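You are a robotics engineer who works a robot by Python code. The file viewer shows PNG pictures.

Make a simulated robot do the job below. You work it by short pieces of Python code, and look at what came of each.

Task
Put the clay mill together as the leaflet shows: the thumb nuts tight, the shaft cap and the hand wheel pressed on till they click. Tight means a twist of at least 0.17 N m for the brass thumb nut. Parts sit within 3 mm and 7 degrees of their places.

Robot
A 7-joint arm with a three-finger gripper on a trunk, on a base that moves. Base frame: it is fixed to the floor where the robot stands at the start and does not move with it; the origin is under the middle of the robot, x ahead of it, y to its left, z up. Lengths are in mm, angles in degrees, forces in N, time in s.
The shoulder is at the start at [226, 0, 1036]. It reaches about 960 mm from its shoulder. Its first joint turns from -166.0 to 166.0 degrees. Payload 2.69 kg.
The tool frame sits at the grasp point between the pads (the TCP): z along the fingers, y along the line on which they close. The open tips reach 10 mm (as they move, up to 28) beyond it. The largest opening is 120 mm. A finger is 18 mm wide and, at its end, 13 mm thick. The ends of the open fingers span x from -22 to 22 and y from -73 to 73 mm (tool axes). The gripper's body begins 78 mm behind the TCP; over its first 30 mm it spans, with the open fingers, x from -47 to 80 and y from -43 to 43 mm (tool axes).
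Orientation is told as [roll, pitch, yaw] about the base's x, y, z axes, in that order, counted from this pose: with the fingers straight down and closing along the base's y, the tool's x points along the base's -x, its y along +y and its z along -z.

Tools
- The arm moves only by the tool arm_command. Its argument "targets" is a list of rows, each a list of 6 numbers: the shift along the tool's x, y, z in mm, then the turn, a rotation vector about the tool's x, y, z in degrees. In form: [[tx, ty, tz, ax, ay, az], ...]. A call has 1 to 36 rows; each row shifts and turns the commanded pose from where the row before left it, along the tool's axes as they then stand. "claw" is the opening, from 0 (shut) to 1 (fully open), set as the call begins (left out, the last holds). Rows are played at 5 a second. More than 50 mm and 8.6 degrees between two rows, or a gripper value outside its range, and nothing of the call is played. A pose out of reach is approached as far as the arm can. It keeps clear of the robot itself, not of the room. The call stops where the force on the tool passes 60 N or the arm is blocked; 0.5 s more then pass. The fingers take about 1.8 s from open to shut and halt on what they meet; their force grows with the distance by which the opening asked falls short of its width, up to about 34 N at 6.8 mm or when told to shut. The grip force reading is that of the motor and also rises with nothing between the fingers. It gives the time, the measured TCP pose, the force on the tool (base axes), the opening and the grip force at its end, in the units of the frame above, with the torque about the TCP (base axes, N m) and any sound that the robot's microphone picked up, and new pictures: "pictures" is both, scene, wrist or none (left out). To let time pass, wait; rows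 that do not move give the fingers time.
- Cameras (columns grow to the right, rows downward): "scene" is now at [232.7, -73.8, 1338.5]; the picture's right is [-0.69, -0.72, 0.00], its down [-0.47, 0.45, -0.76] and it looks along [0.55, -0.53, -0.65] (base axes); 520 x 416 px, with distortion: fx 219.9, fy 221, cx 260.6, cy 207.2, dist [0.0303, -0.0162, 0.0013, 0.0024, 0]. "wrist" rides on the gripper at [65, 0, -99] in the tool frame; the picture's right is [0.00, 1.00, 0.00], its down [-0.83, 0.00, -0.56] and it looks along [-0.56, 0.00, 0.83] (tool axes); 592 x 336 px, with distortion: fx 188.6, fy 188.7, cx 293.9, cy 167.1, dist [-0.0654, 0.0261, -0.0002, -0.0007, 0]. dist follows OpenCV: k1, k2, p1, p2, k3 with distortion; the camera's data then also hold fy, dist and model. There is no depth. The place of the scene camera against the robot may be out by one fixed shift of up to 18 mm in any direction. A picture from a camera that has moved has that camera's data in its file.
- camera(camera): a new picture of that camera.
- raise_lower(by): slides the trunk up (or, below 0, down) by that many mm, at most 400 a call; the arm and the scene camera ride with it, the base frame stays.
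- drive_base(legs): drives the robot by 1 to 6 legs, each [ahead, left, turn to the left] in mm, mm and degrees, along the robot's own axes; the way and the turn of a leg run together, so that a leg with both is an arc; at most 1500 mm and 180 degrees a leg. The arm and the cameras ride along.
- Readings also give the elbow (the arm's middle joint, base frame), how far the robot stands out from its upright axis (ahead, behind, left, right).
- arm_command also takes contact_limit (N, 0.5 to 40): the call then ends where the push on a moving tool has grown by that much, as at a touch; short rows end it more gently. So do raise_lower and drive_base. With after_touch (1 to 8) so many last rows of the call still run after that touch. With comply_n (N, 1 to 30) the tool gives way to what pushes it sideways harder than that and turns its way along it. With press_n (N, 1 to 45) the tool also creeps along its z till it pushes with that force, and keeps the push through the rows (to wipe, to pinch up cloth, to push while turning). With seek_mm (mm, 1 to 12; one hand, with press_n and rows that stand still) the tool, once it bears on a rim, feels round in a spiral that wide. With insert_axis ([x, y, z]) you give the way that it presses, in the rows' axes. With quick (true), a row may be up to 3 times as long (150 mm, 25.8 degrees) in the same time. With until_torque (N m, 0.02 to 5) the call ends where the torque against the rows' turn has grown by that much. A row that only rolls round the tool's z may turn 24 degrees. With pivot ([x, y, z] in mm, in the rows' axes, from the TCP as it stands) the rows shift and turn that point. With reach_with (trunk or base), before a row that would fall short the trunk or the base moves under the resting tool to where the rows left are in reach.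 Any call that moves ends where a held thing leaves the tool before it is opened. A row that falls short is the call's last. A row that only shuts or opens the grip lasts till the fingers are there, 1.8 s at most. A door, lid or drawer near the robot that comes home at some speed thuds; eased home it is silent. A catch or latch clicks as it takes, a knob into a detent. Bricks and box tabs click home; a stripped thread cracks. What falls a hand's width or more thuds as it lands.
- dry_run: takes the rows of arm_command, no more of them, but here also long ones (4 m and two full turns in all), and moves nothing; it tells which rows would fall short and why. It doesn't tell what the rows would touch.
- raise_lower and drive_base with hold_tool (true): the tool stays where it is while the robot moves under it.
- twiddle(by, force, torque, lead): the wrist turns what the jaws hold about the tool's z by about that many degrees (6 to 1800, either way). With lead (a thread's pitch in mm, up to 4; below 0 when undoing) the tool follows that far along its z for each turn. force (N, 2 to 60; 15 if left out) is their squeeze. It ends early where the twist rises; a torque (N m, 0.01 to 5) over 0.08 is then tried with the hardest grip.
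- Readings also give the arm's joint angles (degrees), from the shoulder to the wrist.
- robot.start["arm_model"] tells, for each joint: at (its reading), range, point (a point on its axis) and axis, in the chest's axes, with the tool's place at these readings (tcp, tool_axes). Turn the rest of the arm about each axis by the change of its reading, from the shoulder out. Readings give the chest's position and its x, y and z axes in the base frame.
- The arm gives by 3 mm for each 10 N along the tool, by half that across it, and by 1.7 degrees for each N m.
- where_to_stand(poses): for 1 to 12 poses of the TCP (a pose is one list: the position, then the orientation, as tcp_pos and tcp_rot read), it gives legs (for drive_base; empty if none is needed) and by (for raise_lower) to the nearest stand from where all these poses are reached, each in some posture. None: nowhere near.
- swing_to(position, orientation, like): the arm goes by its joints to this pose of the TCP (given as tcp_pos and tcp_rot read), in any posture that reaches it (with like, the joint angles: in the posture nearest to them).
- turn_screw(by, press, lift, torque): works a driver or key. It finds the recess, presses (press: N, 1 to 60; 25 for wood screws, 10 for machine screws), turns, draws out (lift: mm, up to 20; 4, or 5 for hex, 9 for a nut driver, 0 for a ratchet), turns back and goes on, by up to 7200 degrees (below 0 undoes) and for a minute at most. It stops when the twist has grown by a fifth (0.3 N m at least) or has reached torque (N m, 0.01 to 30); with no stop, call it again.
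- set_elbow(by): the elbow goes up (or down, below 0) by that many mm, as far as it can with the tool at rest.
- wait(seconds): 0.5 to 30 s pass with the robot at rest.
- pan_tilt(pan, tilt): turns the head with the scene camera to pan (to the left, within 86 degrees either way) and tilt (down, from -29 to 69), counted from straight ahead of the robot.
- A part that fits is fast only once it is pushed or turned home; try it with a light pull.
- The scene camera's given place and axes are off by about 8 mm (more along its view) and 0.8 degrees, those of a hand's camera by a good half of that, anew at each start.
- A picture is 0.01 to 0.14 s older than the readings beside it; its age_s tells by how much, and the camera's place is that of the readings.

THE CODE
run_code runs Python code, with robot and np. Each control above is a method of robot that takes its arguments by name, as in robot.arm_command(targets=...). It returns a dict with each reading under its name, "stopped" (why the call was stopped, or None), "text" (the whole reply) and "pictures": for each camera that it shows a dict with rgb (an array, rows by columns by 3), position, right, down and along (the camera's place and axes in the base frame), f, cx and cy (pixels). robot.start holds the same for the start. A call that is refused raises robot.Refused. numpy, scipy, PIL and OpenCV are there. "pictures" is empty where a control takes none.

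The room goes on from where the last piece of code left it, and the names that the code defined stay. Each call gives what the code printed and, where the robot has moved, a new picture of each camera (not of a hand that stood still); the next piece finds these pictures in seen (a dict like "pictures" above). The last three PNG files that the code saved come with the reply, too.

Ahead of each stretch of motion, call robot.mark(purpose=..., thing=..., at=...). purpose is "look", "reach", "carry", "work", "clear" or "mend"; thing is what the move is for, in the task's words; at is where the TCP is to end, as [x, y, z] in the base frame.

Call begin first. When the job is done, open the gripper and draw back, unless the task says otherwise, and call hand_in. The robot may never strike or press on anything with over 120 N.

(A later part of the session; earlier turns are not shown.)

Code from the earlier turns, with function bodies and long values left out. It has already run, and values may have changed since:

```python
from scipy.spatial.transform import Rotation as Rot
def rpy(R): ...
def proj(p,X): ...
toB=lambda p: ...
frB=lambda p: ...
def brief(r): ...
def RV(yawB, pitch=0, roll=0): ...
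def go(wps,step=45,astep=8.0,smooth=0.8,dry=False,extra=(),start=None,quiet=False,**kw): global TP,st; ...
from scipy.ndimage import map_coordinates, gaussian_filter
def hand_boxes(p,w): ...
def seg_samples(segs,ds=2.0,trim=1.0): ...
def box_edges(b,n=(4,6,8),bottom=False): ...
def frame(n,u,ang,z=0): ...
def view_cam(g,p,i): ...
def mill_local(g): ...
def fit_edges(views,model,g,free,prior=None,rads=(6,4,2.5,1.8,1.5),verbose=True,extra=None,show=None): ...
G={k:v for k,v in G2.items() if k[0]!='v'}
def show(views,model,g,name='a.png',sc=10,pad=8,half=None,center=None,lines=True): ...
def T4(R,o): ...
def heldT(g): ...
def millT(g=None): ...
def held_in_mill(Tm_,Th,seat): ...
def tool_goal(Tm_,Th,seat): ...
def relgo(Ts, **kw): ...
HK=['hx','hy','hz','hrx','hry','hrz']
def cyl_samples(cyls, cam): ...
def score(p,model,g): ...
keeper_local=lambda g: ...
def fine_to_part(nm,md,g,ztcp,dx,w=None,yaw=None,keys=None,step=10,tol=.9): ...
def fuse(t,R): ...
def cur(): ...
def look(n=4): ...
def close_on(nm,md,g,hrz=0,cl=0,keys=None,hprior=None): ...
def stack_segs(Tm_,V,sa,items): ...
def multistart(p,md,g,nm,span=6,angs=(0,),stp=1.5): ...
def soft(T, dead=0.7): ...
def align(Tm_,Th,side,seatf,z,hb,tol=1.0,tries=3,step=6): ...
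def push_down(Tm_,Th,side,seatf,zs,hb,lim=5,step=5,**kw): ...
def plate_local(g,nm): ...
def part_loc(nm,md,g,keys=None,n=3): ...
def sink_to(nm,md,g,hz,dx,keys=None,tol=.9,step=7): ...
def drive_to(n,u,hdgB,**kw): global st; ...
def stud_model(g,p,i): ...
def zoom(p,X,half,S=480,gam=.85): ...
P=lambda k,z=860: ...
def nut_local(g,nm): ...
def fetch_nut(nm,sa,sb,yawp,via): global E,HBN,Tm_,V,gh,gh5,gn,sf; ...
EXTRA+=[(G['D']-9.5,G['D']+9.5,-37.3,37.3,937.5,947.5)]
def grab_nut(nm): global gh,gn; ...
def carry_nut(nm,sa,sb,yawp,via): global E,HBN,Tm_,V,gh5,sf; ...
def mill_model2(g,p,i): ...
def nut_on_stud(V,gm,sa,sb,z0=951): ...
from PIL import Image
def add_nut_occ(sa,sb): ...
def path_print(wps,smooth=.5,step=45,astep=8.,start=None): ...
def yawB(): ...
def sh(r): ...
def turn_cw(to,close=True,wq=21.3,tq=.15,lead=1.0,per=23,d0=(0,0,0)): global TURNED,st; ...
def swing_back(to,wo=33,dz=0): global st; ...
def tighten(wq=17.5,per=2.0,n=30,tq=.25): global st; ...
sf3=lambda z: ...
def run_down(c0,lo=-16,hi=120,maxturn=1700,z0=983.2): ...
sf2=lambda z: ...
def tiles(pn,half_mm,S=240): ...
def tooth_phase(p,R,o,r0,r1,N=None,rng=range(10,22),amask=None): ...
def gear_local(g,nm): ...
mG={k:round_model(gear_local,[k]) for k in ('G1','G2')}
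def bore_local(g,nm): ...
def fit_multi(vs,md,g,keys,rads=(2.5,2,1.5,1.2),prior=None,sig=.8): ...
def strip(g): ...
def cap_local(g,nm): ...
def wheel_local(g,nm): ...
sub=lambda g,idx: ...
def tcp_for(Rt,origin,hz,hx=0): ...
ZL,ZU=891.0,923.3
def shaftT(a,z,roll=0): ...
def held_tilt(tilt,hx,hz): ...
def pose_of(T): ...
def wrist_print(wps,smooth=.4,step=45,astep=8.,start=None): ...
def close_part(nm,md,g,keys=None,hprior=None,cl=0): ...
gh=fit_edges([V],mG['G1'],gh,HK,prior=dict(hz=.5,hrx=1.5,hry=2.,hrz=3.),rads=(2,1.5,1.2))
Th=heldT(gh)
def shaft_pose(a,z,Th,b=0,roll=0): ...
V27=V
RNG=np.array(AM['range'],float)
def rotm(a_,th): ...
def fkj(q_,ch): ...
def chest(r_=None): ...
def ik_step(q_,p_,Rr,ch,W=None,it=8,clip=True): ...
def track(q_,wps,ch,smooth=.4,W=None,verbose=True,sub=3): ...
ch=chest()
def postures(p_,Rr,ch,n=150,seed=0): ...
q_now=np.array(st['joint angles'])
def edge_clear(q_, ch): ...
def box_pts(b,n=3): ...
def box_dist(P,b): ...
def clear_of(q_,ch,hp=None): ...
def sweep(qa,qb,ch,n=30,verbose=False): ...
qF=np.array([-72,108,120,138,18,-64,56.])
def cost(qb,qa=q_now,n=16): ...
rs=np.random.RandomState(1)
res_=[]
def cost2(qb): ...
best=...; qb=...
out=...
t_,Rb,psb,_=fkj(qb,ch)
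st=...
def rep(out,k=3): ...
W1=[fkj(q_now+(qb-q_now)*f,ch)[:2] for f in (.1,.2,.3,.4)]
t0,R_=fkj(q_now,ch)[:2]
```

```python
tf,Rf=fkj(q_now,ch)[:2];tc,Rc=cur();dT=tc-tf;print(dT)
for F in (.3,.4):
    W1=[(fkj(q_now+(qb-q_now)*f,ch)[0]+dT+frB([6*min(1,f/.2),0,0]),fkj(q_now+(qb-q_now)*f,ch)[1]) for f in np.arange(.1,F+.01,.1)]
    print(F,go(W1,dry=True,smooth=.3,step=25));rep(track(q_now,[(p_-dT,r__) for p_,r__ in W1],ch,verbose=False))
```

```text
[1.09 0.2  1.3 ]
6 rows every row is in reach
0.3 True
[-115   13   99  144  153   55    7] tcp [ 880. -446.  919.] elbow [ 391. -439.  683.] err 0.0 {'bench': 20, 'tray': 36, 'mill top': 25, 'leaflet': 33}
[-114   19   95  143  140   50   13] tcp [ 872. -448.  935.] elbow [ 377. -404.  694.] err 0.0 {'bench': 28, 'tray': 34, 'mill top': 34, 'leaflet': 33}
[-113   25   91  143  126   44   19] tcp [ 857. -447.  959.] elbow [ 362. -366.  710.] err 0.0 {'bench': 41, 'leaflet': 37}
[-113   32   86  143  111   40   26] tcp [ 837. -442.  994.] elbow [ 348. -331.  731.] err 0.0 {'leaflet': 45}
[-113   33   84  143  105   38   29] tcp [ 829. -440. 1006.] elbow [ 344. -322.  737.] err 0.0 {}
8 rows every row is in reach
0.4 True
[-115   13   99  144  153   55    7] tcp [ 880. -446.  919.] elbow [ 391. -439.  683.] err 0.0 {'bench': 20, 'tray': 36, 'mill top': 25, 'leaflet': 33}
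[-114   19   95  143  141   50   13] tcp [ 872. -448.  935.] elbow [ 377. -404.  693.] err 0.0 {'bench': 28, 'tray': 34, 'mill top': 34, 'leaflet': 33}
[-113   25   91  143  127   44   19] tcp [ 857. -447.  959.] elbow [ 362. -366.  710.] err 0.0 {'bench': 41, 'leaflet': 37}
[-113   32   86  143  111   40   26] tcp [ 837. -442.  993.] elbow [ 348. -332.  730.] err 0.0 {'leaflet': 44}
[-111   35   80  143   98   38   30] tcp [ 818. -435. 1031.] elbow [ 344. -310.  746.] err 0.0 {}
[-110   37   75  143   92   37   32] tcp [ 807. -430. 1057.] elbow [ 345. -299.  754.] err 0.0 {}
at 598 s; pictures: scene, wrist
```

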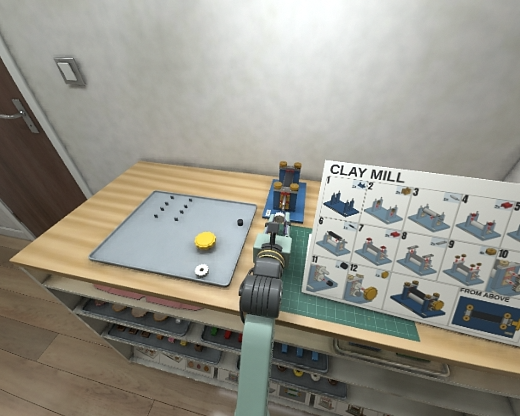

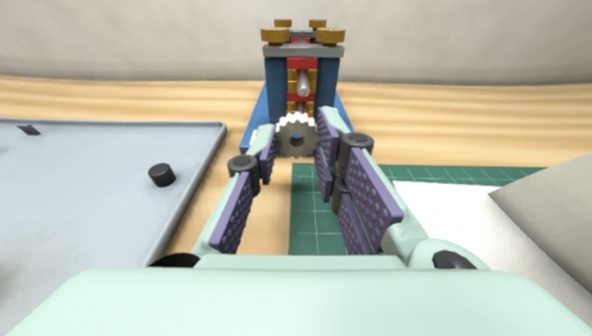

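```python
robot.mark(purpose="mend",thing="white gear",at=[float(v) for v in W1[-1][0]])
go(W1[:2],smooth=.3,step=25)
c=clear_of(np.array(st['joint angles']),chest());print({k:round(v) for k,v in c.items()})
if toB(st['elbow'])[0]<410 and not st['stopped']:
    go(W1[2:],smooth=.3,step=35)
    print({k:round(v) for k,v in clear_of(np.array(st['joint angles']),chest()).items()})
```

```text
t 599.7 B [ 855.08 -445.31  963.4 ] rot [-109.6, 80.5, 29.8] F [0.3, -0.6, -0.3] T [0.0, 0.0, 0.02] w 29.0 g 34.0 stop None
   q [-113.1, 26.7, 90.0, 142.6, 123.1, 43.2, 21.0] elbowB [ 357.59 -357.58  713.6 ] chestz 1035.4 {"joints allow a turn about the tool's z of": [210.0, -200.0], 'stops so far': 2}
   camTCP B [ 855.43 -444.71  963.68] err [-0.55  1.35 -0.5 ] rot err [-0.05 -0.12 -0.41]
{'bench': 43, 'tray': 50, 'wheel': 82, 'mill': 104, 'mill top': 49, 'leaflet': 41, 'wall': 318}
t 601.0 B [ 807.12 -430.71 1057.4 ] rot [-140.2, 72.6, -9.7] F [0.2, 0.5, 0.8] T [0.01, 0.0, 0.02] w 29.0 g 34.2 stop None
   q [-109.6, 36.5, 74.9, 142.9, 92.6, 37.1, 31.4] elbowB [ 346.68 -301.48  751.5 ] chestz 1035.4 {"joints allow a turn about the tool's z of": [140.0, -200.0], 'stops so far': 2}
   camTCP B [ 808.53 -429.89 1057.81] err [ 0.83 -0.35 -0.28] rot err [-0.12 -0.23  0.09]
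{'bench': 96, 'tray': 109, 'wheel': 124, 'mill': 212, 'mill top': 127, 'leaflet': 57, 'wall': 362}
at 601 s; pictures: scene, wrist
```

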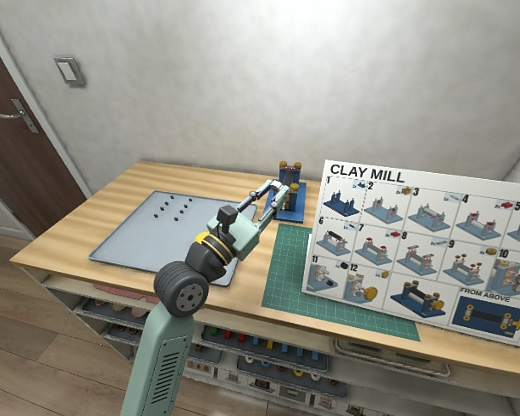

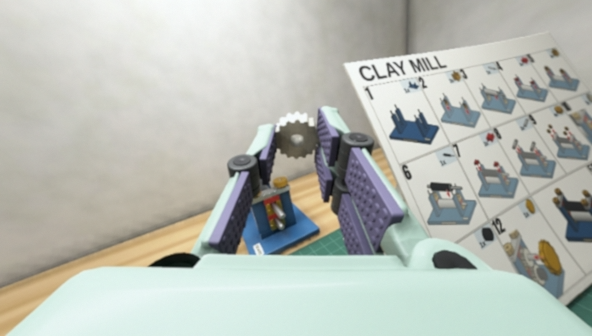

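```python
q_now=np.array(st['joint angles']);ch=chest()
caps=dict(bench=40,tray=40,wheel=40,mill=40,leaflet=38,wall=50);caps['mill top']=40
def cost3(qb): return cost(qb,q_now)+4*max(0,-100-qb[0])
cands=[]
for P2 in ([890,-380,1060],[880,-400,1150]):
    m,er=ik_step(qF,frB(np.array(P2,float)),RV(180,82),ch,it=40);m=np.clip(m,RNG[:,0]+5,RNG[:,1]-5);m[5]=min(m[5],-36);C=np.eye(7)*9**2;best=(cost3(m),m)
    for gen in range(30):
        X_=rs.multivariate_normal(m,C,40);cs=np.array([cost3(x_) for x_ in X_]);o=np.argsort(cs)[:10]
        if cs[o[0]]<best[0]: best=(cs[o[0]],X_[o[0]])
        C=.7*C+.3*((X_[o]-m).T@(X_[o]-m)/10);m=X_[o].mean(0)
    qb=best[1];cands.append(best);t_,Rb,psb,_=fkj(qb,ch);print(round(best[0]),np.round(qb),toB(t_).round(),toB(Rb[:,2]),toB(Rb[:,0]),toB(psb[3]).round())
qb=min(cands,key=lambda v:v[0])[1]
print(sweep(q_now,qb,ch,n=10,verbose=True))
```

```text
517 [-104.  102.   97.  132.   53.  -36.   55.] [ 888. -322. 1098.] [ 0.95 -0.12  0.29] [-0.32 -0.34  0.89] [ 335. -169. 1109.]
526 [-100.   98.   74.  131.  -41.  -36.  114.] [ 910. -327. 1115.] [ 0.99  0.   -0.14] [ 0.14 -0.    0.99] [ 359. -163. 1096.]
0.00 [ 807. -430. 1057.] wrist [ 606. -319. 1003.] elbow [ 347. -299.  751.] {'leaflet': 57}
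0.10 [ 811. -435. 1066.] wrist [ 615. -319. 1007.] elbow [ 339. -270.  778.] {'leaflet': 52}
0.20 [ 817. -437. 1073.] wrist [ 623. -319. 1010.] elbow [ 333. -244.  807.] {'leaflet': 49}
0.30 [ 824. -436. 1078.] wrist [ 631. -319. 1012.] elbow [ 328. -221.  840.] {'leaflet': 51}
0.40 [ 833. -431. 1082.] wrist [ 638. -318. 1013.] elbow [ 325. -201.  875.] {'leaflet': 55}
0.50 [ 843. -422. 1084.] wrist [ 645. -316. 1015.] elbow [ 323. -186.  911.] {'leaflet': 64}
0.60 [ 854. -410. 1085.] wrist [ 650. -313. 1016.] elbow [ 323. -174.  950.] {'leaflet': 77}
0.70 [ 864. -393. 1086.] wrist [ 655. -309. 1018.] elbow [ 324. -166.  989.] {}
0.80 [ 874. -373. 1088.] wrist [ 659. -305. 1020.] elbow [ 327. -163. 1029.] {}
0.90 [ 882. -349. 1091.] wrist [ 662. -299. 1024.] elbow [ 330. -164. 1069.] {}
1.00 [ 888. -322. 1098.] wrist [ 665. -293. 1029.] elbow [ 335. -169. 1109.] {}
({'bench': 96, 'tray': 101, 'wheel': 122, 'mill': 201, 'mill top': 114, 'leaflet': 49, 'wall': 285}, 30, 1057, 166)
at 601 s; pictures: none, as the robot has not moved
```

```python
P2,R2=frB([905,-335,1110.]),RV(180,82)
qb,er=ik_step(np.array([-98,114,84,133,-20,-36,75.]),P2,R2,ch,it=40);print(np.round(qb),er,toB(fkj(qb,ch)[2][3]))
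print(sweep(q_now,qb,ch,n=10,verbose=True))
WD=[shaft_pose(128,ZL+70,Th,b=-35),shaft_pose(134,ZL+8,Th,b=-3)]
rep(track(qb,WD+[shaft_pose(76,ZL,Th)],ch,verbose=False))
```

```text
[-105.  117.   81.  133.  -19.  -27.   79.] 3.727697138779283e-06 [ 341.01 -202.18 1203.4 ]
0.00 [ 807. -430. 1057.] wrist [ 606. -319. 1003.] elbow [ 347. -299.  751.] {'leaflet': 57}
0.10 [ 800. -440. 1075.] wrist [ 611. -314. 1015.] elbow [ 337. -263.  785.] {'leaflet': 46}
0.20 [ 798. -445. 1092.] wrist [ 616. -311. 1028.] elbow [ 328. -232.  823.] {'leaflet': 41}
0.30 [ 802. -445. 1107.] wrist [ 622. -308. 1041.] elbow [ 323. -206.  866.] {'leaflet': 40}
0.40 [ 811. -441. 1120.] wrist [ 628. -307. 1055.] elbow [ 319. -186.  912.] {'leaflet': 44}
0.50 [ 825. -432. 1129.] wrist [ 635. -308. 1069.] elbow [ 318. -173.  960.] {'leaflet': 53}
0.60 [ 844. -420. 1133.] wrist [ 642. -310. 1084.] elbow [ 318. -165. 1009.] {'leaflet': 66}
0.70 [ 863. -404. 1133.] wrist [ 649. -313. 1099.] elbow [ 321. -164. 1060.] {}
0.80 [ 882. -384. 1128.] wrist [ 656. -319. 1114.] elbow [ 326. -170. 1109.] {}
0.90 [ 897. -361. 1120.] wrist [ 664. -326. 1128.] elbow [ 333. -183. 1158.] {}
1.00 [ 905. -335. 1110.] wrist [ 672. -335. 1143.] elbow [ 341. -202. 1203.] {}
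({'bench': 96, 'tray': 109, 'wheel': 124, 'mill': 212, 'mill top': 127, 'leaflet': 40, 'wall': 270}, 64, 1057, 224)
[-101  112   85  136  -14  -34   79] tcp [ 905. -356. 1072.] elbow [ 360. -185. 1172.] err 0.0 {}
[-97 107  90 139  -8 -40  80] tcp [ 904. -376. 1034.] elbow [ 381. -172. 1140.] err 0.0 {}
[-93 102  96 141  -2 -47  80] tcp [ 904. -397.  996.] elbow [ 405. -164. 1105.] err 0.0 {'mill top': 14}
[-89  96 101 142   4 -52  81] tcp [ 903. -417.  958.] elbow [ 428. -160. 1068.] err 0.0 {'mill top': 6}
[-86  91 107 142  11 -56  82] tcp [ 899. -437.  920.] elbow [ 446. -161. 1031.] err 0.0 {'bench': 32, 'tray': 40, 'mill': 40, 'mill top': 7, 'leaflet': 37}
[-81  88 109 137  13 -57  82] tcp [ 927. -447.  898.] elbow [ 478. -169. 1010.] err 0.0 {'bench': 10, 'tray': 41, 'mill': 9, 'mill top': 0, 'leaflet': 23}
[-77  87 108 132  13 -56  81] tcp [ 956. -449.  894.] elbow [ 500. -175. 1007.] err 0.0 {'bench': 6, 'tray': 41, 'mill': 5, 'mill top': 0, 'leaflet': 22}
at 601 s; pictures: none, as the robot has not moved
```

```python
robot.mark(purpose="mend",thing="white gear",at=[float(v) for v in P2])
try:
    st=robot.swing_to(position=[float(v) for v in P2],orientation=[float(v) for v in rpy(R2)],like=[float(v) for v in qb]);brief(st)
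except robot.Refused as e: print('refused',e)
```

```text
refused it found no way there; nothing moved
at 601 s; pictures: scene, wrist
```

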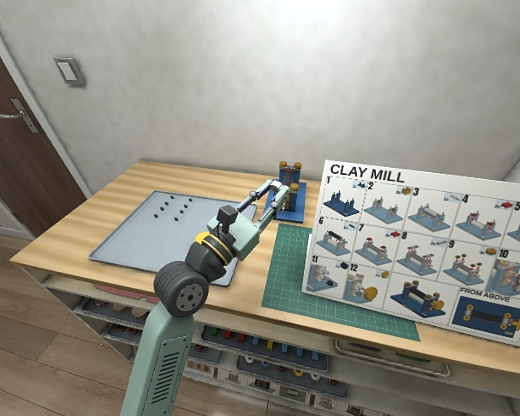

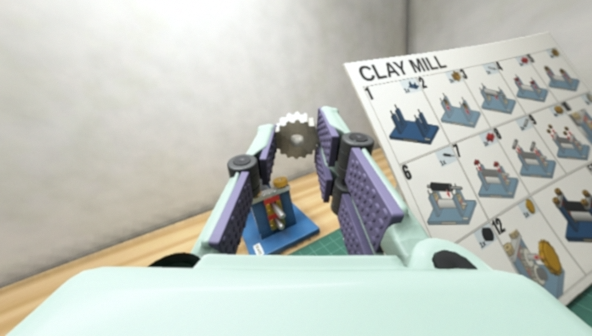

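```python
opts=[]
for P2 in ([950,-330,1080],[980,-300,1080],[960,-380,1120],[1000,-250,1060],[940,-400,1160]):
    for seed in ([-90,95,95,128,10,-40,85.],[-85,110,100,128,10,-40,65.]):
        P2_=frB(np.array(P2,float));qb,er=ik_step(np.array(seed),P2_,R2,ch,it=40)
        sw=sweep(q_now,qb,ch,n=20);print(P2,np.round(qb),toB(fkj(qb,ch)[2][3]).round(),sw);opts.append((P2_,qb,sw))
```

```text
[950, -330, 1080] [-96. 112.  88. 127. -15. -29.  81.] [ 391. -184. 1172.] ({'bench': 96, 'tray': 109, 'wheel': 124, 'mill': 192, 'mill top': 102, 'leaflet': 32, 'wall': 225}, 56, 1057, 243)
[950, -330, 1080] [-96. 121.  92. 127.  -3. -28.  62.] [ 394. -209. 1222.] ({'bench': 96, 'tray': 109, 'wheel': 124, 'mill': 186, 'mill top': 90, 'leaflet': 26, 'wall': 225}, 50, 1057, 236)
[980, -300, 1080] [-93. 112.  91. 119. -14. -24.  81.] [ 409. -183. 1170.] ({'bench': 95, 'tray': 103, 'wheel': 122, 'mill': 189, 'mill top': 98, 'leaflet': 37, 'wall': 195}, 44, 1057, 260)
[980, -300, 1080] [-92. 120.  95. 119.  -1. -23.  62.] [ 413. -204. 1212.] ({'bench': 95, 'tray': 101, 'wheel': 117, 'mill': 169, 'mill top': 72, 'leaflet': 32, 'wall': 195}, 49, 1056, 266)
[960, -380, 1120] [-91. 118.  83. 127. -24. -35.  82.] [ 417. -202. 1208.] ({'bench': 96, 'tray': 109, 'wheel': 124, 'mill': 212, 'mill top': 127, 'leaflet': 27, 'wall': 215}, 65, 1057, 242)
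[960, -380, 1120] [-92. 123.  85. 127. -20. -33.  73.] [ 414. -217. 1234.] ({'bench': 96, 'tray': 109, 'wheel': 124, 'mill': 212, 'mill top': 127, 'leaflet': 23, 'wall': 215}, 60, 1057, 235)
[1000, -250, 1060] [-91. 109.  94. 111. -10. -17.  81.] [ 417. -176. 1148.] ({'bench': 88, 'tray': 88, 'wheel': 95, 'mill': 163, 'mill top': 68, 'leaflet': 43, 'wall': 175}, 45, 1046, 297)
[1000, -250, 1060] [-90. 114.  98. 111.   5. -17.  61.] [ 421. -188. 1179.] ({'bench': 88, 'tray': 85, 'wheel': 86, 'mill': 138, 'mill top': 43, 'leaflet': 41, 'wall': 175}, 60, 1025, 311)
[940, -400, 1160] [-95. 124.  76. 129. -32. -34.  82.] [ 396. -223. 1243.] ({'bench': 96, 'tray': 109, 'wheel': 124, 'mill': 212, 'mill top': 127, 'leaflet': 34, 'wall': 235}, 67, 1057, 236)
[940, -400, 1160] [-95. 123.  76. 129. -33. -35.  83.] [ 397. -219. 1238.] ({'bench': 96, 'tray': 109, 'wheel': 124, 'mill': 212, 'mill top': 127, 'leaflet': 34, 'wall': 235}, 68, 1057, 238)
at 601 s; pictures: none, as the robot has not moved
```

```python
def swivel(q_,ch,dz_to,verbose=True,maxit=3000):
    p_,Rr,ps,J=fkj(q_,ch);out=[];nprev=None
    for k in range(maxit):
        t_,Rt_,ps,J=fkj(q_,ch);nv=np.linalg.svd(J)[2][-1]
        if nprev is None:
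            if fkj(q_+nv*.1,ch)[2][3][2]<ps[3][2]: nv=-nv
        elif nv@nprev<0: nv=-nv
        nprev=nv;q_,er=ik_step(q_+nv*1.0,p_,Rr,ch,clip=False);out.append(q_)
        if verbose and k%15==0: print(np.round(q_,1),toB(ps[3]).round())
        if ps[3][2]>dz_to: break
    return q_
qe=swivel(q_now,ch,1150)
```

```text
[-109.9   37.1   75.3  142.9   92.4   36.5   31.4] [ 347. -299.  751.]
[-112.8   46.4   80.7  142.9   89.5   27.    31.1] [ 320. -264.  788.]
[-114.4   56.    84.9  142.9   85.1   17.4   32.3] [ 298. -233.  833.]
[-114.9   63.9   87.9  142.9   77.4    9.5   37.4] [ 285. -212.  876.]
[-115.    67.8   89.3  142.9   67.1    5.7   46.5] [ 280. -202.  899.]
[-115.1   69.7   89.9  142.9   56.3    4.1   56.7] [ 278. -199.  910.]
[-115.1   70.7   90.2  142.9   45.6    3.3   67. ] [ 277. -197.  916.]
[-115.1   71.5   90.5  142.9   34.9    2.8   77.5] [ 276. -195.  920.]
[-115.1   72.    90.7  142.9   24.2    2.5   88. ] [ 276. -194.  924.]
[-115.    72.5   90.8  142.9   13.5    2.4   98.5] [ 276. -193.  926.]
[-115.    73.    90.9  142.9    2.9    2.3  109.1] [ 275. -193.  929.]
[-115.    73.4   91.1  142.9   -7.8    2.3  119.6] [ 275. -192.  932.]
[-115.    73.8   91.2  142.9  -18.5    2.4  130.1] [ 275. -191.  934.]
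[-115.    74.4   91.4  142.9  -29.2    2.6  140.6] [ 274. -190.  937.]
[-115.    75.    91.6  142.9  -39.8    3.   151.1] [ 274. -189.  941.]
[-115.    75.8   91.9  142.9  -50.6    3.6  161.6] [ 274. -188.  946.]
[-114.9   77.2   92.3  142.9  -61.3    4.8  171.9] [ 273. -186.  953.]
[-114.8   79.8   93.2  142.9  -72.     7.1  181.7] [ 273. -183.  968.]
[-114.4   85.6   95.1  142.9  -81.5   12.8  189.4] [ 273. -178. 1001.]
[-113.3   94.7   98.2  142.9  -87.4   22.   192.4] [ 278. -175. 1056.]
[-111.5  104.5  101.8  142.9  -91.1   31.9  192.7] [ 291. -180. 1115.]
at 601 s; pictures: none, as the robot has not moved
```

```python
def cone_miss(q_,ch):
    t_,Rt_,ps,J=fkj(q_,ch);l=ps[5]-ps[1];l/=np.linalg.norm(l);f=J[3:,4];f=f*np.sign(f@l)
    return np.degrees(np.arccos(Rt_[:,2]@l)-np.arccos(f@l)),l,Rt_,ps
print(cone_miss(q_now,ch)[0])
t_,Rt_,ps,_=fkj(q_now,ch);wN=ps[5]+frB([40,10,5]);Rn=Rt_.copy()
for it in range(5):
    pn=wN+Rn@(Rt_.T@(t_-ps[5]));qn=track(q_now,[(pn,Rn)],ch,verbose=False)[-1][0]
    m_,l,_,_=cone_miss(qn,ch);ax_=np.cross(Rn[:,2],l);ax_/=np.linalg.norm(ax_);Rn=rotm(ax_,np.radians(m_))@Rn
print(m_,np.round(qn,1),toB(pn),{k:round(v) for k,v in clear_of(qn,ch).items()})
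tc,Rc=cur();WT=[(tc+(pn-t_),Rn@Rt_.T@Rc)]
print(go(WT,dry=True));print(np.degrees(Rot.from_matrix(Rn@Rt_.T).magnitude()))
```

```text
2.317594866109439
2.5444437451708134e-13 [-100.8   40.6   70.8  136.6   96.9   33.3   28.2] [ 850.26 -413.35 1061.06] {'bench': 75, 'tray': 95, 'wheel': 111, 'mill': 197, 'mill top': 104, 'leaflet': 73, 'wall': 319}
2 rows every row is in reach
True
1.7829192778493796
at 601 s; pictures: scene, wrist
```

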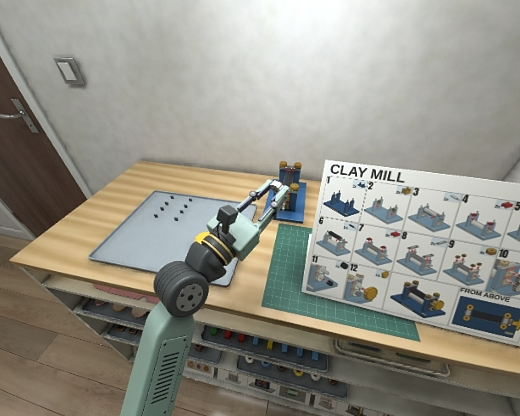

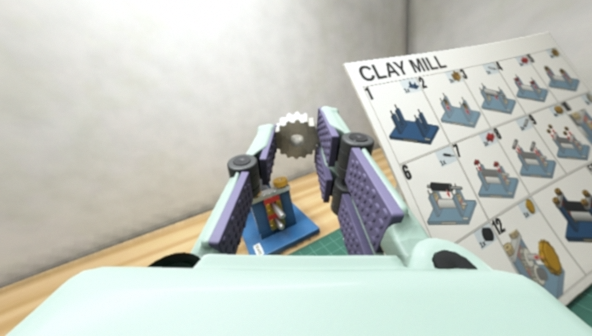

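```python
robot.mark(purpose="mend",thing="white gear",at=[float(v) for v in WT[0][0]])
go(WT)
q_now=np.array(st['joint angles']);ch=chest();print(cone_miss(q_now,ch)[0])
```

```text
t 601.8 B [ 851.09 -415.42 1061.1 ] rot [-139.8, 73.0, -7.8] F [0.1, -0.2, -0.5] T [-0.01, 0.02, 0.03] w 29.0 g 33.7 stop None
   q [-100.5, 40.8, 70.5, 136.6, 97.1, 33.5, 27.9] elbowB [ 378.19 -273.22  767.6 ] chestz 1035.4 {"joints allow a turn about the tool's z of": [220.0, -200.0], 'stops so far': 2}
   camTCP B [ 851.66 -414.28 1062.23] err [-0.51 -0.62  0.69] rot err [ 0.28 -0.02 -0.2 ]
-0.11296253866846111
at 602 s; pictures: scene, wrist
```

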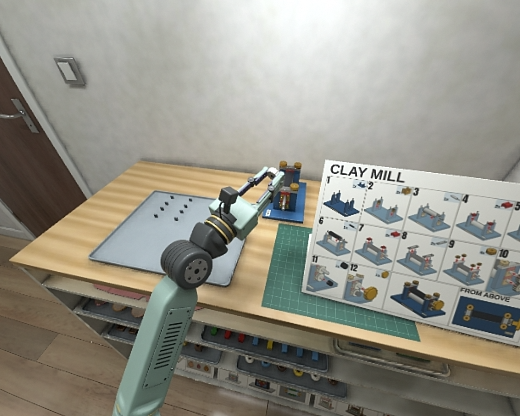

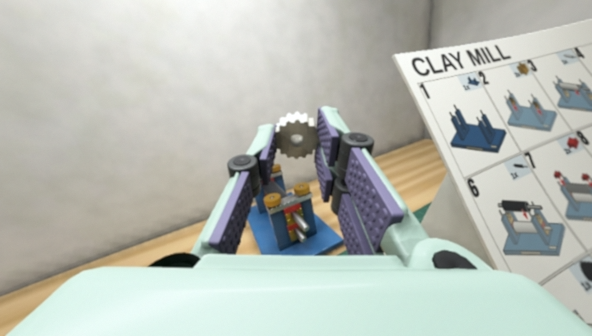

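```python
try:
    st=robot.set_elbow(by=420);brief(st)
except robot.Refused as e: print('refused',e)
```

```text
refused 420 is not a number from -400 to 400
at 602 s; pictures: none, as the robot has not moved
```

```python
st=robot.set_elbow(by=400);brief(st)
```

```text
t 603.7 B [ 850.63 -415.07 1060.8 ] rot [-139.5, 73.2, -7.3] F [-0.9, -0.2, -0.5] T [0.04, 0.02, -0.03] w 29.0 g 33.9 stop None
   q [-107.7, 71.3, 87.4, 136.6, 93.4, 2.5, 19.0] elbowB [ 322.34 -184.91  919.8 ] chestz 1035.9 {'out of reach, approached as far as the arm can': 'row 1', 'stops so far': 2}
at 604 s; pictures: scene, wrist
```

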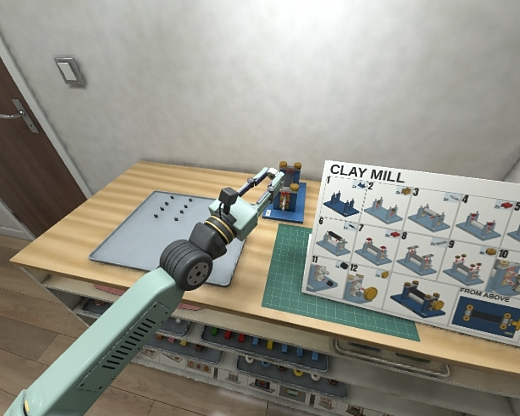

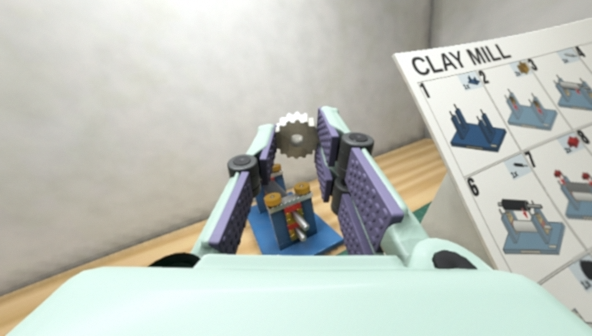

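```python
q_now=np.array(st['joint angles']);ch=chest()
def joint_rows(q_,dq,n):
    Ts=[T4(*fkj(q_+np.array(dq,float)*k/n,ch)[1::-1]) for k in range(n+1)];rows=[]
    for A_,B_ in zip(Ts[:-1],Ts[1:]):
        D_=np.linalg.inv(A_)@B_;rows.append([float(v) for v in list(D_[:3,3])+list(Rot.from_matrix(D_[:3,:3]).as_rotvec(degrees=True))])
    return rows
rows=joint_rows(q_now,[0,0,0,0,0,-11,0],2);print(np.round(rows,1))
print(robot.dry_run(targets=rows)['text'])
qq=q_now+[0,0,0,0,0,-11,0];print(toB(fkj(qq,ch)[0]),{k:round(v) for k,v in clear_of(qq,ch).items()})
st=robot.arm_command(targets=rows);brief(st)
```

```text
[[21.3 -7.3 -1.1  1.8  5.2  0. ]
 [21.3 -7.3 -1.1  1.8  5.2  0. ]]
every row is in reach
[ 840.51 -401.97 1104.32] {'bench': 101, 'tray': 97, 'wheel': 126, 'mill': 229, 'mill top': 151, 'leaflet': 87, 'wall': 328}
t 604.9 B [ 843.11 -403.66 1102.3 ] rot [-158.1, 64.3, -23.2] F [0.5, -0.3, -0.2] T [0.02, -0.02, -0.02] w 29.0 g 34.0 stop None
   q [-107.4, 66.3, 85.6, 136.6, 100.0, -3.8, 14.2] elbowB [ 323.96 -195.05  896.2 ] chestz 1036.9 {"joints allow a turn about the tool's z of": [220.0, -360.0], 'stops so far': 2}
at 605 s; pictures: scene, wrist
```

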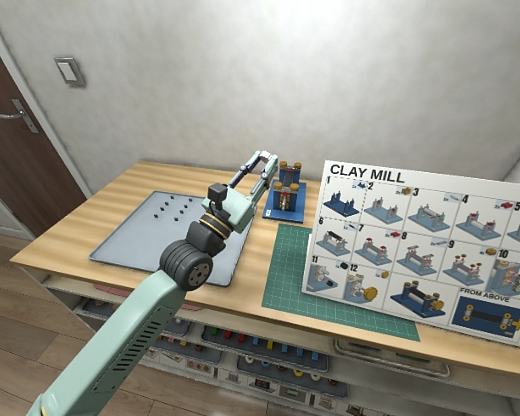

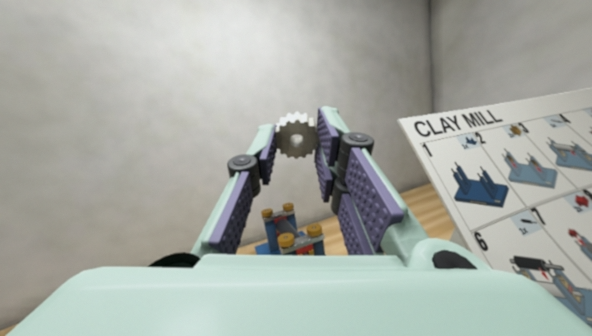

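```python
q_now=np.array(st['joint angles']);ch=chest()
qe=swivel(q_now,ch,1195,verbose=False);print(np.round(qe))
WD=[(frB([900,-400,1050.]),RV(180,86)),shaft_pose(136,ZL+70,Th,b=-25),shaft_pose(136,ZL+8,Th,b=-3)]
rep(track(qe,WD+[shaft_pose(76,ZL,Th)],ch,verbose=False))
st=robot.set_elbow(by=300);brief(st)
```

```text
[-101.  119.  109.  137.   78.  -57.   13.]
[-101  122  108  139   67  -54   18] tcp [ 855. -403. 1092.] elbow [ 366. -208. 1217.] err 0.0 {}
[-100  124  105  141   53  -51   24] tcp [ 867. -402. 1081.] elbow [ 373. -216. 1230.] err 0.0 {}
[-99 124 102 142  38 -47  34] tcp [ 879. -401. 1070.] elbow [ 379. -216. 1232.] err 0.0 {}
[-97 124  98 143  20 -46  44] tcp [ 891. -401. 1058.] elbow [ 390. -217. 1234.] err 0.0 {}
[-93 124  99 143   8 -48  51] tcp [ 899. -404. 1035.] elbow [ 412. -217. 1232.] err 0.0 {}
[-87 120 105 144  10 -53  54] tcp [ 897. -416.  992.] elbow [ 439. -207. 1210.] err 0.0 {'mill top': 16}
[-82 115 112 144  14 -58  56] tcp [ 895. -429.  949.] elbow [ 469. -197. 1179.] err 0.0 {'mill top': 10, 'leaflet': 45}
[-77 109 119 142  18 -64  58] tcp [ 899. -444.  907.] elbow [ 501. -191. 1137.] err 0.0 {'bench': 20, 'tray': 42, 'mill': 31, 'mill top': 7, 'leaflet': 30}
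[-71 107 119 135  17 -62  58] tcp [ 941. -448.  896.] elbow [ 533. -199. 1123.] err 0.0 {'bench': 8, 'tray': 41, 'mill': 7, 'mill top': 0, 'leaflet': 22}
[-69 106 119 132  16 -61  58] tcp [ 956. -449.  894.] elbow [ 542. -202. 1120.] err 0.0 {'bench': 6, 'tray': 41, 'mill': 5, 'mill top': 0, 'leaflet': 22}
t 606.7 B [ 843.24 -403.72 1102.2 ] rot [-157.8, 64.4, -23.1] F [-0.4, -0.2, 0.1] T [0.0, 0.0, -0.01] w 29.0 g 34.2 stop None
   q [-103.7, 110.7, 104.3, 136.6, 80.7, -48.3, 14.7] elbowB [ 343.8  -181.42 1156.1 ] chestz 1037.1 {'out of reach, approached as far as the arm can': 'row 1', 'stops so far': 2}
at 607 s; pictures: scene, wrist
```

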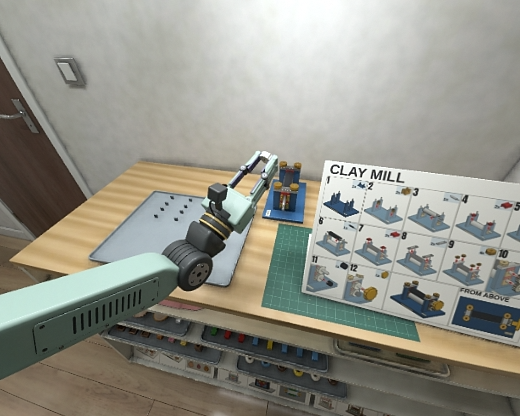

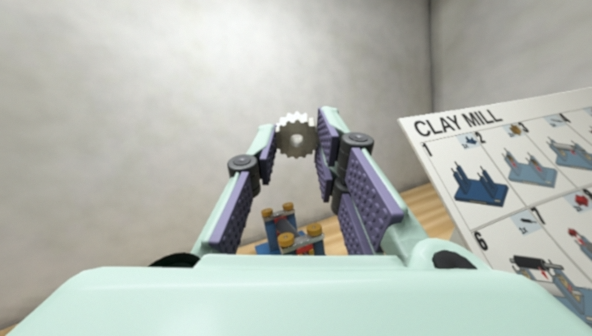

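```python
GS=dict(zL=891.,zU=923.3,bL=0.,bU=0.,aL=102.,aU=118.5,rs=4.9,fw=14.2,nz0=950.7,nz1=959.8,nR=12.75,aF=75.3,pa=9.1,pb=37.)
MOUNTED={}
def mill_model3(g,p,i):
    q=view_cam(g,p,i);Rr,o=frame(g['mn'],g['mu'],g['ma'],0);e,bx=mill_local(g);D_=g['D']
    e=[x_ for x_ in e if not(abs(abs(x_[0][0][1])-g['wi'])<.01 and abs(abs(x_[0][1][1])-g['wi'])<.01)]
    for sa in (-1,1):
        b=(sa*D_-g['pa'],sa*D_+g['pa'],-g['pb'],g['pb'],g['zq'],g['zq']+g['pH']);bx.append(b);e+=box_edges(b,(6,24,3),bottom=True)
    e+=[(([g['aF'],s_*g['fw'],878],[g['aF'],s_*g['fw'],938]),24) for s_ in (-1,1)]
    X_,T_=seg_samples(e,trim=1.5)
    cy=[(2,g['nz0'],g['nz1'],g['nR'],4,30,30,[sa*D_,sb*g['ws'],0]) for sa in (-1,1) for sb in (-1,1)]
    occ=[(Rr,o+Rr@np.array(c[7],float),c[:4]) for c in cy]
    for k in 'LU':
        c=(0,g['aF']+3,g['a'+k]-1,g['rs'],16,0,30,[0,g['b'+k],g['z'+k]]);cy.append(c);occ.append((Rr,o+Rr@np.array(c[7],float),(0,70,g['a'+k]-1,g['rs'])))
    for k,(a0_,a1_,r__) in MOUNTED.items(): occ.append((Rr,o+Rr@np.array([0,0,g['z'+k[0]]]),(0,a0_,a1_,r__)))
    X2,T2=cyl_samples(cy,(q['position']-o)@Rr);X_=np.vstack([X_,X2]);T_=np.vstack([T_,T2])
    B=[(Rr,o,b) for b in bx+[b for b in EXTRA if b[4]<940 and abs(b[1]-b[0])<150]]+occ+hand_boxes(q,p['w'])+[(q['R'],q['t'],b) for b in p.get('hb',[])]
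    return q,X_@Rr.T+o,T_@Rr.T,B
HBG=[(-17,18.5,-17.5,17.5,19,36)]
V27['hb']=HBG
g0=dict(G,**GS);pr={f'v0_{k}':(0,s_) for k,s_ in enumerate((1.5,1.5,1.5,.25,.25,.25))};g0.update({k:0. for k in pr})
g1=fit_edges([V27],mill_model3,g0,list(pr),prior=pr,rads=(3,2,1.5),show=list(pr))
g2=fit_edges([V27],mill_model3,g1,list(pr)+['zU','bU','bL','aU','rs','fw','nz0','nz1'],prior=dict(pr,aU=1.,zU=1.,bL=.5),rads=(2,1.5,1.2),show=list(pr)+['zU','bU','bL','aU','rs','fw','nz0','nz1'])
a=show([V27],mill_model3,g2,'a.png',half=65,center=(300,80))
```

```text
n 384 med|r| 0.34 v0_0=-1.16(0.37) v0_1=0.21(0.21) v0_2=-1.35(0.19) v0_3=0.10(0.07) v0_4=0.01(0.06) v0_5=0.05(0.07)
n 417 med|r| 0.21 v0_0=-1.00(0.44) v0_1=0.01(0.26) v0_2=-1.93(0.15) v0_3=0.15(0.06) v0_4=-0.04(0.05) v0_5=0.10(0.09) zU=922.74(0.38) bU=0.19(0.15) bL=0.10(0.39) aU=118.69(0.94) rs=4.82(0.09) fw=14.26(0.13) nz0=951.52(0.12) nz1=960.04(0.11)
at 607 s; pictures: a.png
```

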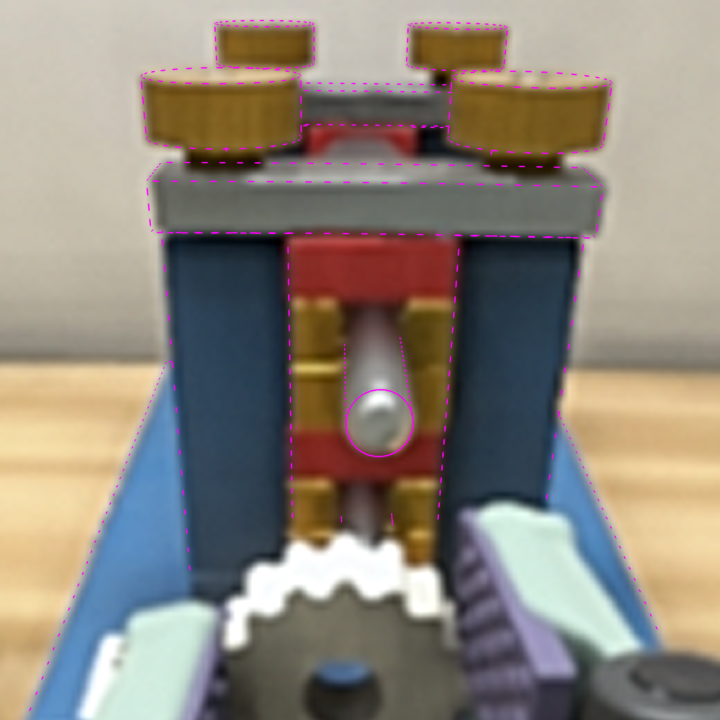

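```python
q27=view_cam(g2,V27,0);MT=millT()
zs_=np.arange(895,942,.1)
for b_ in (-11,11):
    P_=np.c_[np.full_like(zs_,75.3),np.full_like(zs_,b_),zs_]@MT[:3,:3].T+MT[:3,3]
    pr_=0
    for db in (-1.5,-.75,0,.75,1.5):
        uv=proj(q27,P_+MT[:3,1]*db);pr_=pr_+np.stack([map_coordinates(V27['rgb'][...,c].astype(float),[uv[:,1],uv[:,0]],order=3) for c in range(3)],-1)/5
    sig=pr_[:,1]/pr_[:,0];d=np.gradient(gaussian_filter(sig,3))
    pk=[(round(zs_[k],2),round(d[k]*100,1)) for k in range(2,len(d)-2) if abs(d[k])>.008 and abs(d[k])>=abs(d[k-1]) and abs(d[k])>abs(d[k+1])]
    print(b_,pk)
```

```text
-11 [(np.float64(897.1), np.float64(-1.8)), (np.float64(905.9), np.float64(1.2)), (np.float64(929.1), np.float64(-1.8)), (np.float64(937.4), np.float64(1.1)), (np.float64(939.4), np.float64(3.1))]
11 [(np.float64(897.5), np.float64(-1.9)), (np.float64(905.7), np.float64(1.2)), (np.float64(929.3), np.float64(-1.9)), (np.float64(939.2), np.float64(2.8))]
at 607 s; pictures: none, as the robot has not moved
```

```python
GS.update(zU=922.8,zL=890.9,bU=.15,bL=.1,aU=118.7,rs=4.85,nz0=951.5,nz1=960.);ZL,ZU=GS['zL'],GS['zU']
def fit_front(p,verbose=True):
    pr={f'v0_{k}':(m_,s_) for k,(m_,s_) in enumerate(zip((-.7,0,-1.6,.1,0,.05),(1.2,2,1.5,.15,.15,.15)))}
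    g0=dict(G,**GS);g0.update({k:v[0] for k,v in pr.items()})
    c=sorted([(score(p,mill_model3,dict(g0,v0_0=g0['v0_0']+d[0],v0_1=g0['v0_1']+d[1],v0_2=g0['v0_2']+d[2])),tuple(d)) for d in [frB([0,a_,b_]) for a_ in np.arange(-3,3.1,1) for b_ in np.arange(-2,2.1,1)]],reverse=True)[0][1]
    g=fit_edges([p],mill_model3,dict(g0,v0_0=g0['v0_0']+c[0],v0_1=g0['v0_1']+c[1],v0_2=g0['v0_2']+c[2]),list(pr),prior=pr,rads=(2,1.5,1.2),verbose=False)
    if verbose: print('mill fit %.0f r %.2f shift(B)'%(score(p,mill_model3,g),g['_r']),toB([g['v0_0'],g['v0_1'],g['v0_2']]))
    q=view_cam(g,p,0);return np.linalg.inv(T4(q['R'],q['t']))@millT(g),g
V27['held']='G1';gh=fit_edges([V27],mG['G1'],gh,HK,prior=dict(hz=.4,hrx=.7,hry=.7,hrz=2.),rads=(2,1.5,1.2));Th=heldT(gh)
q_now=np.array(st['joint angles']);ch=chest()
WD=[(frB([903,-395,1045.]),RV(180,86)),shaft_pose(134,ZL+70,Th,b=-28),shaft_pose(134,ZL+8,Th,b=-3)]
rep(track(q_now,WD,ch,verbose=False))
assert go(WD,dry=True,smooth=.4)
robot.mark(purpose="carry",thing="white gear",at=[float(v) for v in shaft_pose(75.5,ZL,Th)[0]])
go(WD,smooth=.4)
V=look(6);V['hb']=HBG;Tm_,gm=fit_front(V);V['held']='G1';gh=fit_edges([V],mG['G1'],gh,HK,prior=dict(hz=.4,hrx=.7,hry=.7,hrz=2.),rads=(2,1.5,1.2));Th=heldT(gh)
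E=held_in_mill(Tm_,Th,shaftT(0,ZL))
a=show([V],mill_model3,gm,None,half=75,center=(297,90));b=show([V],mG['G1'],gh,None,half=35);Image.fromarray(np.hstack([a,b])).save('a.png')
```

```text
n 90 med|r| 0.12 hx=1.27(0.22) hy=-0.22(0.14) hz=33.78(0.36) hrx=0.40(0.60) hry=-8.54(0.50) hrz=-0.18(0.56)
[-103  114  104  139   67  -46   22] tcp [ 855. -402. 1091.] elbow [ 349. -188. 1173.] err 0.0 {}
[-101  118  103  141   53  -46   29] tcp [ 868. -400. 1079.] elbow [ 363. -199. 1201.] err 0.0 {}
[-98 124 103 142  38 -47  33] tcp [ 881. -398. 1066.] elbow [ 381. -216. 1232.] err 0.0 {}
[-96 124 100 142  21 -46  43] tcp [ 894. -396. 1054.] elbow [ 393. -217. 1233.] err 0.0 {}
[-92 124 100 142  10 -48  50] tcp [ 902. -400. 1029.] elbow [ 414. -216. 1231.] err 0.0 {}
[-87 121 106 143  11 -52  53] tcp [ 899. -414.  986.] elbow [ 441. -208. 1212.] err 0.0 {'mill top': 12}
[-81 116 113 143  14 -58  55] tcp [ 897. -429.  944.] elbow [ 472. -199. 1181.] err 0.0 {'mill top': 8}
[-76 109 119 142  18 -64  57] tcp [ 897. -446.  903.] elbow [ 503. -192. 1139.] err 0.0 {'bench': 16, 'tray': 41, 'mill': 28, 'mill top': 8, 'leaflet': 29}
[-76 109 119 142  18 -64  57] tcp [ 897. -446.  903.] elbow [ 503. -192. 1139.] err 0.0 {'bench': 16, 'tray': 41, 'mill': 28, 'mill top': 8, 'leaflet': 29}
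8 rows every row is in reach
t 611.0 B [ 896.84 -445.37  902.7 ] rot [2.0, 81.4, 160.6] F [-0.4, -0.5, -0.2] T [-0.02, -0.04, -0.01] w 29.0 g 34.3 stop None
   q [-82.4, 95.8, 112.5, 142.4, 15.0, -60.4, 73.5] elbowB [ 470.04 -166.33 1057.1 ] chestz 1035.4 {"joints allow a turn about the tool's z of": [130.0, -360.0], 'stops so far': 2}
   camTCP B [ 897.41 -444.89  902.81] err [-0.07  0.82  0.15] rot err [-0.29  0.12  0.43]
mill fit 318 r 0.32 shift(B) [-1.43 -0.29 -2.05]
n 86 med|r| 0.11 hx=1.57(0.22) hy=-0.25(0.14) hz=33.78(0.36) hrx=0.46(0.59) hry=-8.90(0.51) hrz=-0.39(0.55)
held part vs seat: xyz [  6.41   3.89 135.47] rot [ 0.58 -0.37 -0.07]
at 611 s; pictures: scene, wrist, a.png
```

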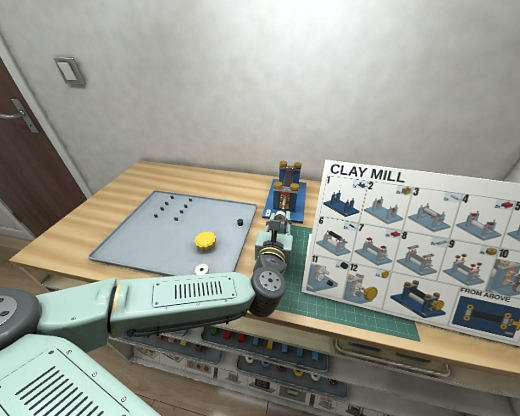

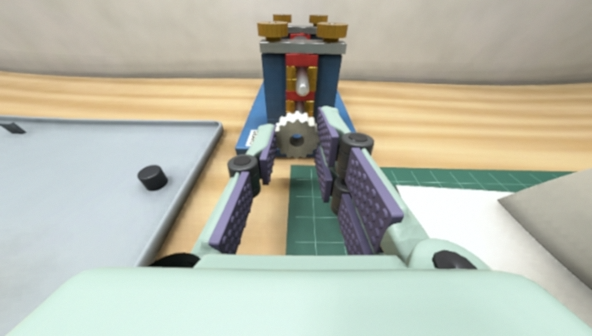

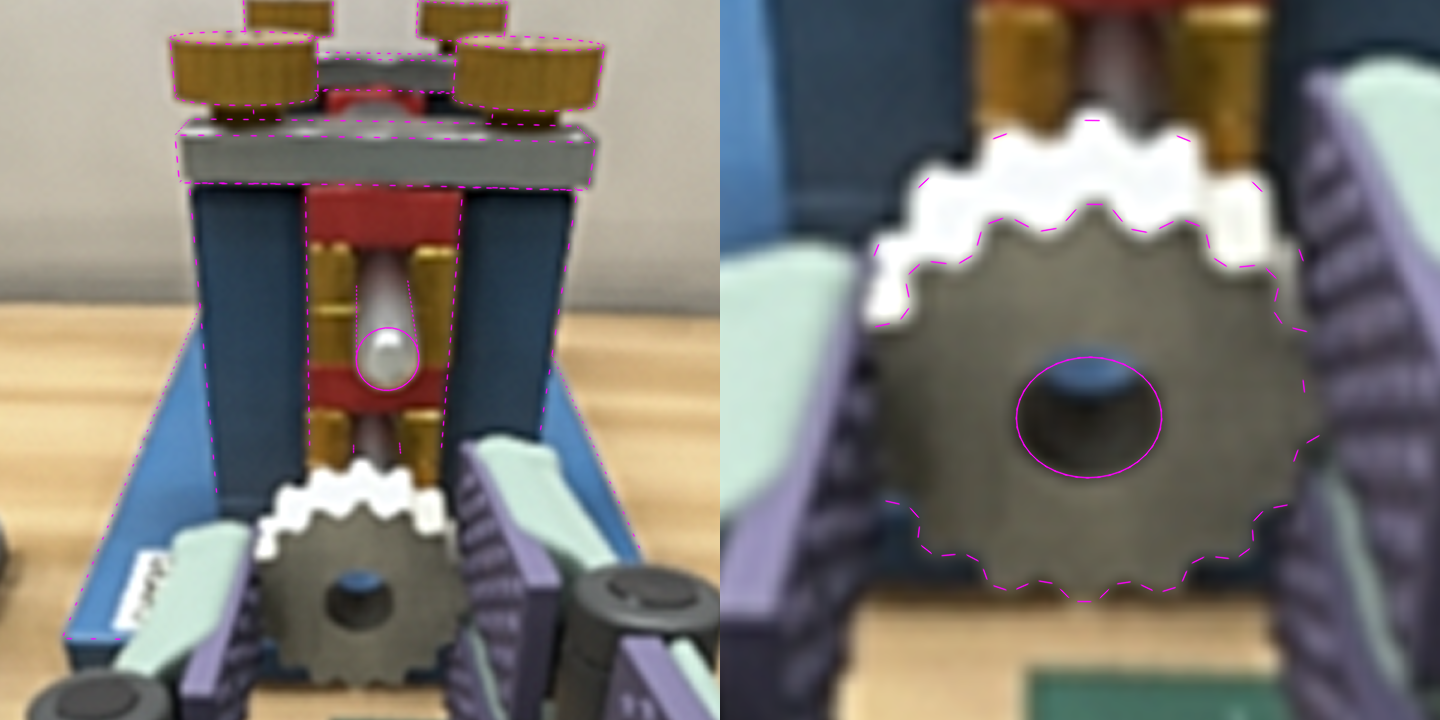

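```python
gh.update(hx=1.45,hy=-.25,hz=33.6,hrx=.3,hry=-8.0,hrz=-.2);Th=heldT(gh)
def seatL(a_,dx=0,dy=0): return shaftT(a_,ZL)@T4(np.eye(3),[dx,dy-GS['bL'],0])
def check(seat,hb,n=4):
    global Tm_,gm,V,E
    V=look(n);V['hb']=hb;Tm_,gm=fit_front(V);E=held_in_mill(Tm_,Th,seat(0))
relgo([tool_goal(Tm_,Th,seatL(120,1,0)),tool_goal(Tm_,Th,seatL(107))],step=10,smooth=.3,contact_limit=4)
check(seatL,HBG)
a=show([V],mill_model3,gm,'a.png',half=85,center=(297,90))
```

```text
t 612.8 B [ 925.42 -449.35  895.2 ] rot [1.3, 82.0, 159.5] F [0.1, 1.0, -0.1] T [-0.01, 0.03, 0.01] w 29.0 g 34.1 stop None
   q [-78.6, 94.3, 112.4, 137.3, 15.4, -59.0, 73.4] elbowB [ 492.4  -174.44 1048.  ] chestz 1035.4 {"joints allow a turn about the tool's z of": [130.0, -360.0], 'stops so far': 2}
   camTCP B [ 925.74 -448.46  895.8 ] err [-0.31  0.07 -0.39] rot err [-0.06 -0.08 -0.04]
mill fit 328 r 0.31 shift(B) [-0.83 -0.64 -1.82]
held part vs seat: xyz [ -0.17  -0.39 106.72] rot [-0.03  0.03 -0.03]
at 613 s; pictures: scene, wrist, a.png
```

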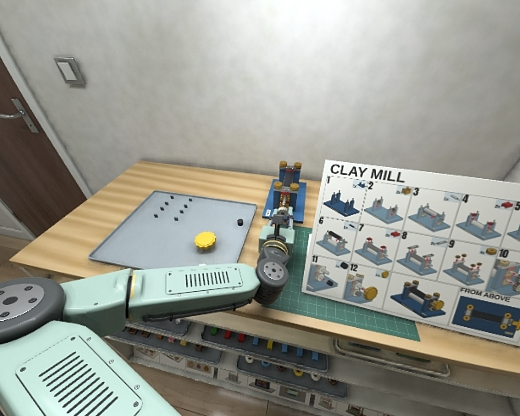

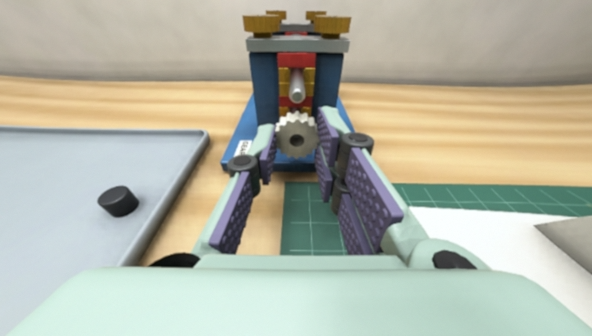

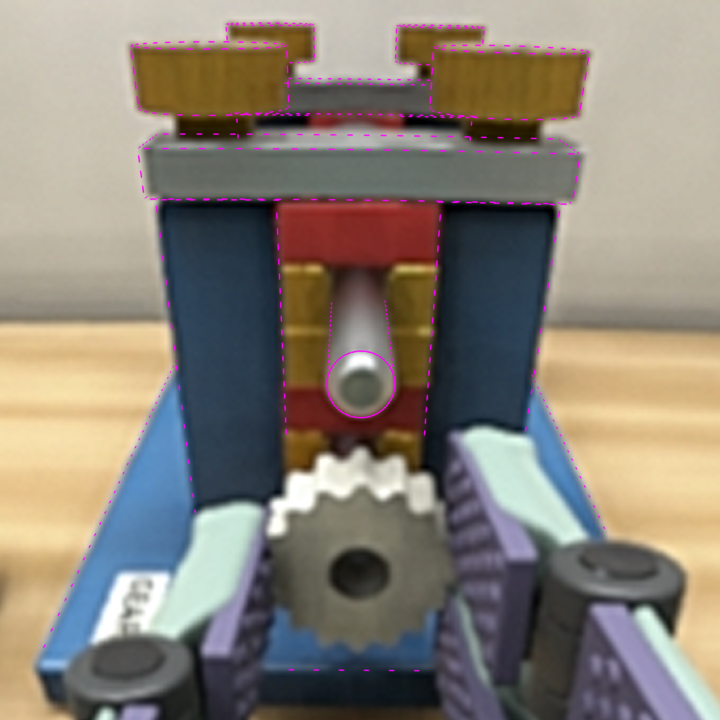

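```python
def slide(seat,to,lim=5,step=3,first=None,**kw):
    a0_=E[2,3];Ts=[tool_goal(Tm_,Th,seat(v)) for v in ([a0_-2 if first is None else first,to])]
    d=soft(Ts[0],.25)[:3,3]-Ts[0][:3,3]
    return relgo([T4(X_[:3,:3],X_[:3,3]+d) for X_ in Ts],step=step,smooth=.2,contact_limit=lim,**kw)
slide(seatL,73.5)
check(seatL,HBG)
a=show([V],mill_model3,gm,'a.png',half=85,center=(297,90))
```

```text
t 616.0 B [ 957.11 -447.98  896.  ] rot [1.1, 81.9, 159.3] F [-1.2, 0.6, -1.9] T [0.02, 0.07, -0.03] w 29.0 g 33.7 stop stopped in row 12: the force on the tool changed by as much as was asked; the commanded pose now lies on the row's line, as far along as the tool got
   q [-75.2, 94.2, 111.0, 132.0, 13.4, -56.9, 73.2] elbowB [ 513.3  -180.78 1048.4 ] chestz 1035.4 {"joints allow a turn about the tool's z of": [130.0, -350.0], 'stops so far': 2, 'stopped in row 12': "the force on the tool changed by as much as was asked; the commanded pose now lies on the row's line, as far along as the tool got"}
   camTCP B [ 958.28 -447.1   896.58] err [-0.64  1.07  0.79] rot err [ 0.12  0.09 -0.07]
mill fit 299 r 0.29 shift(B) [-0.67 -1.03 -2.02]
held part vs seat: xyz [ 0.4   0.47 74.01] rot [ 0.1   0.03 -0.07]
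at 616 s; pictures: scene, wrist, a.png
```

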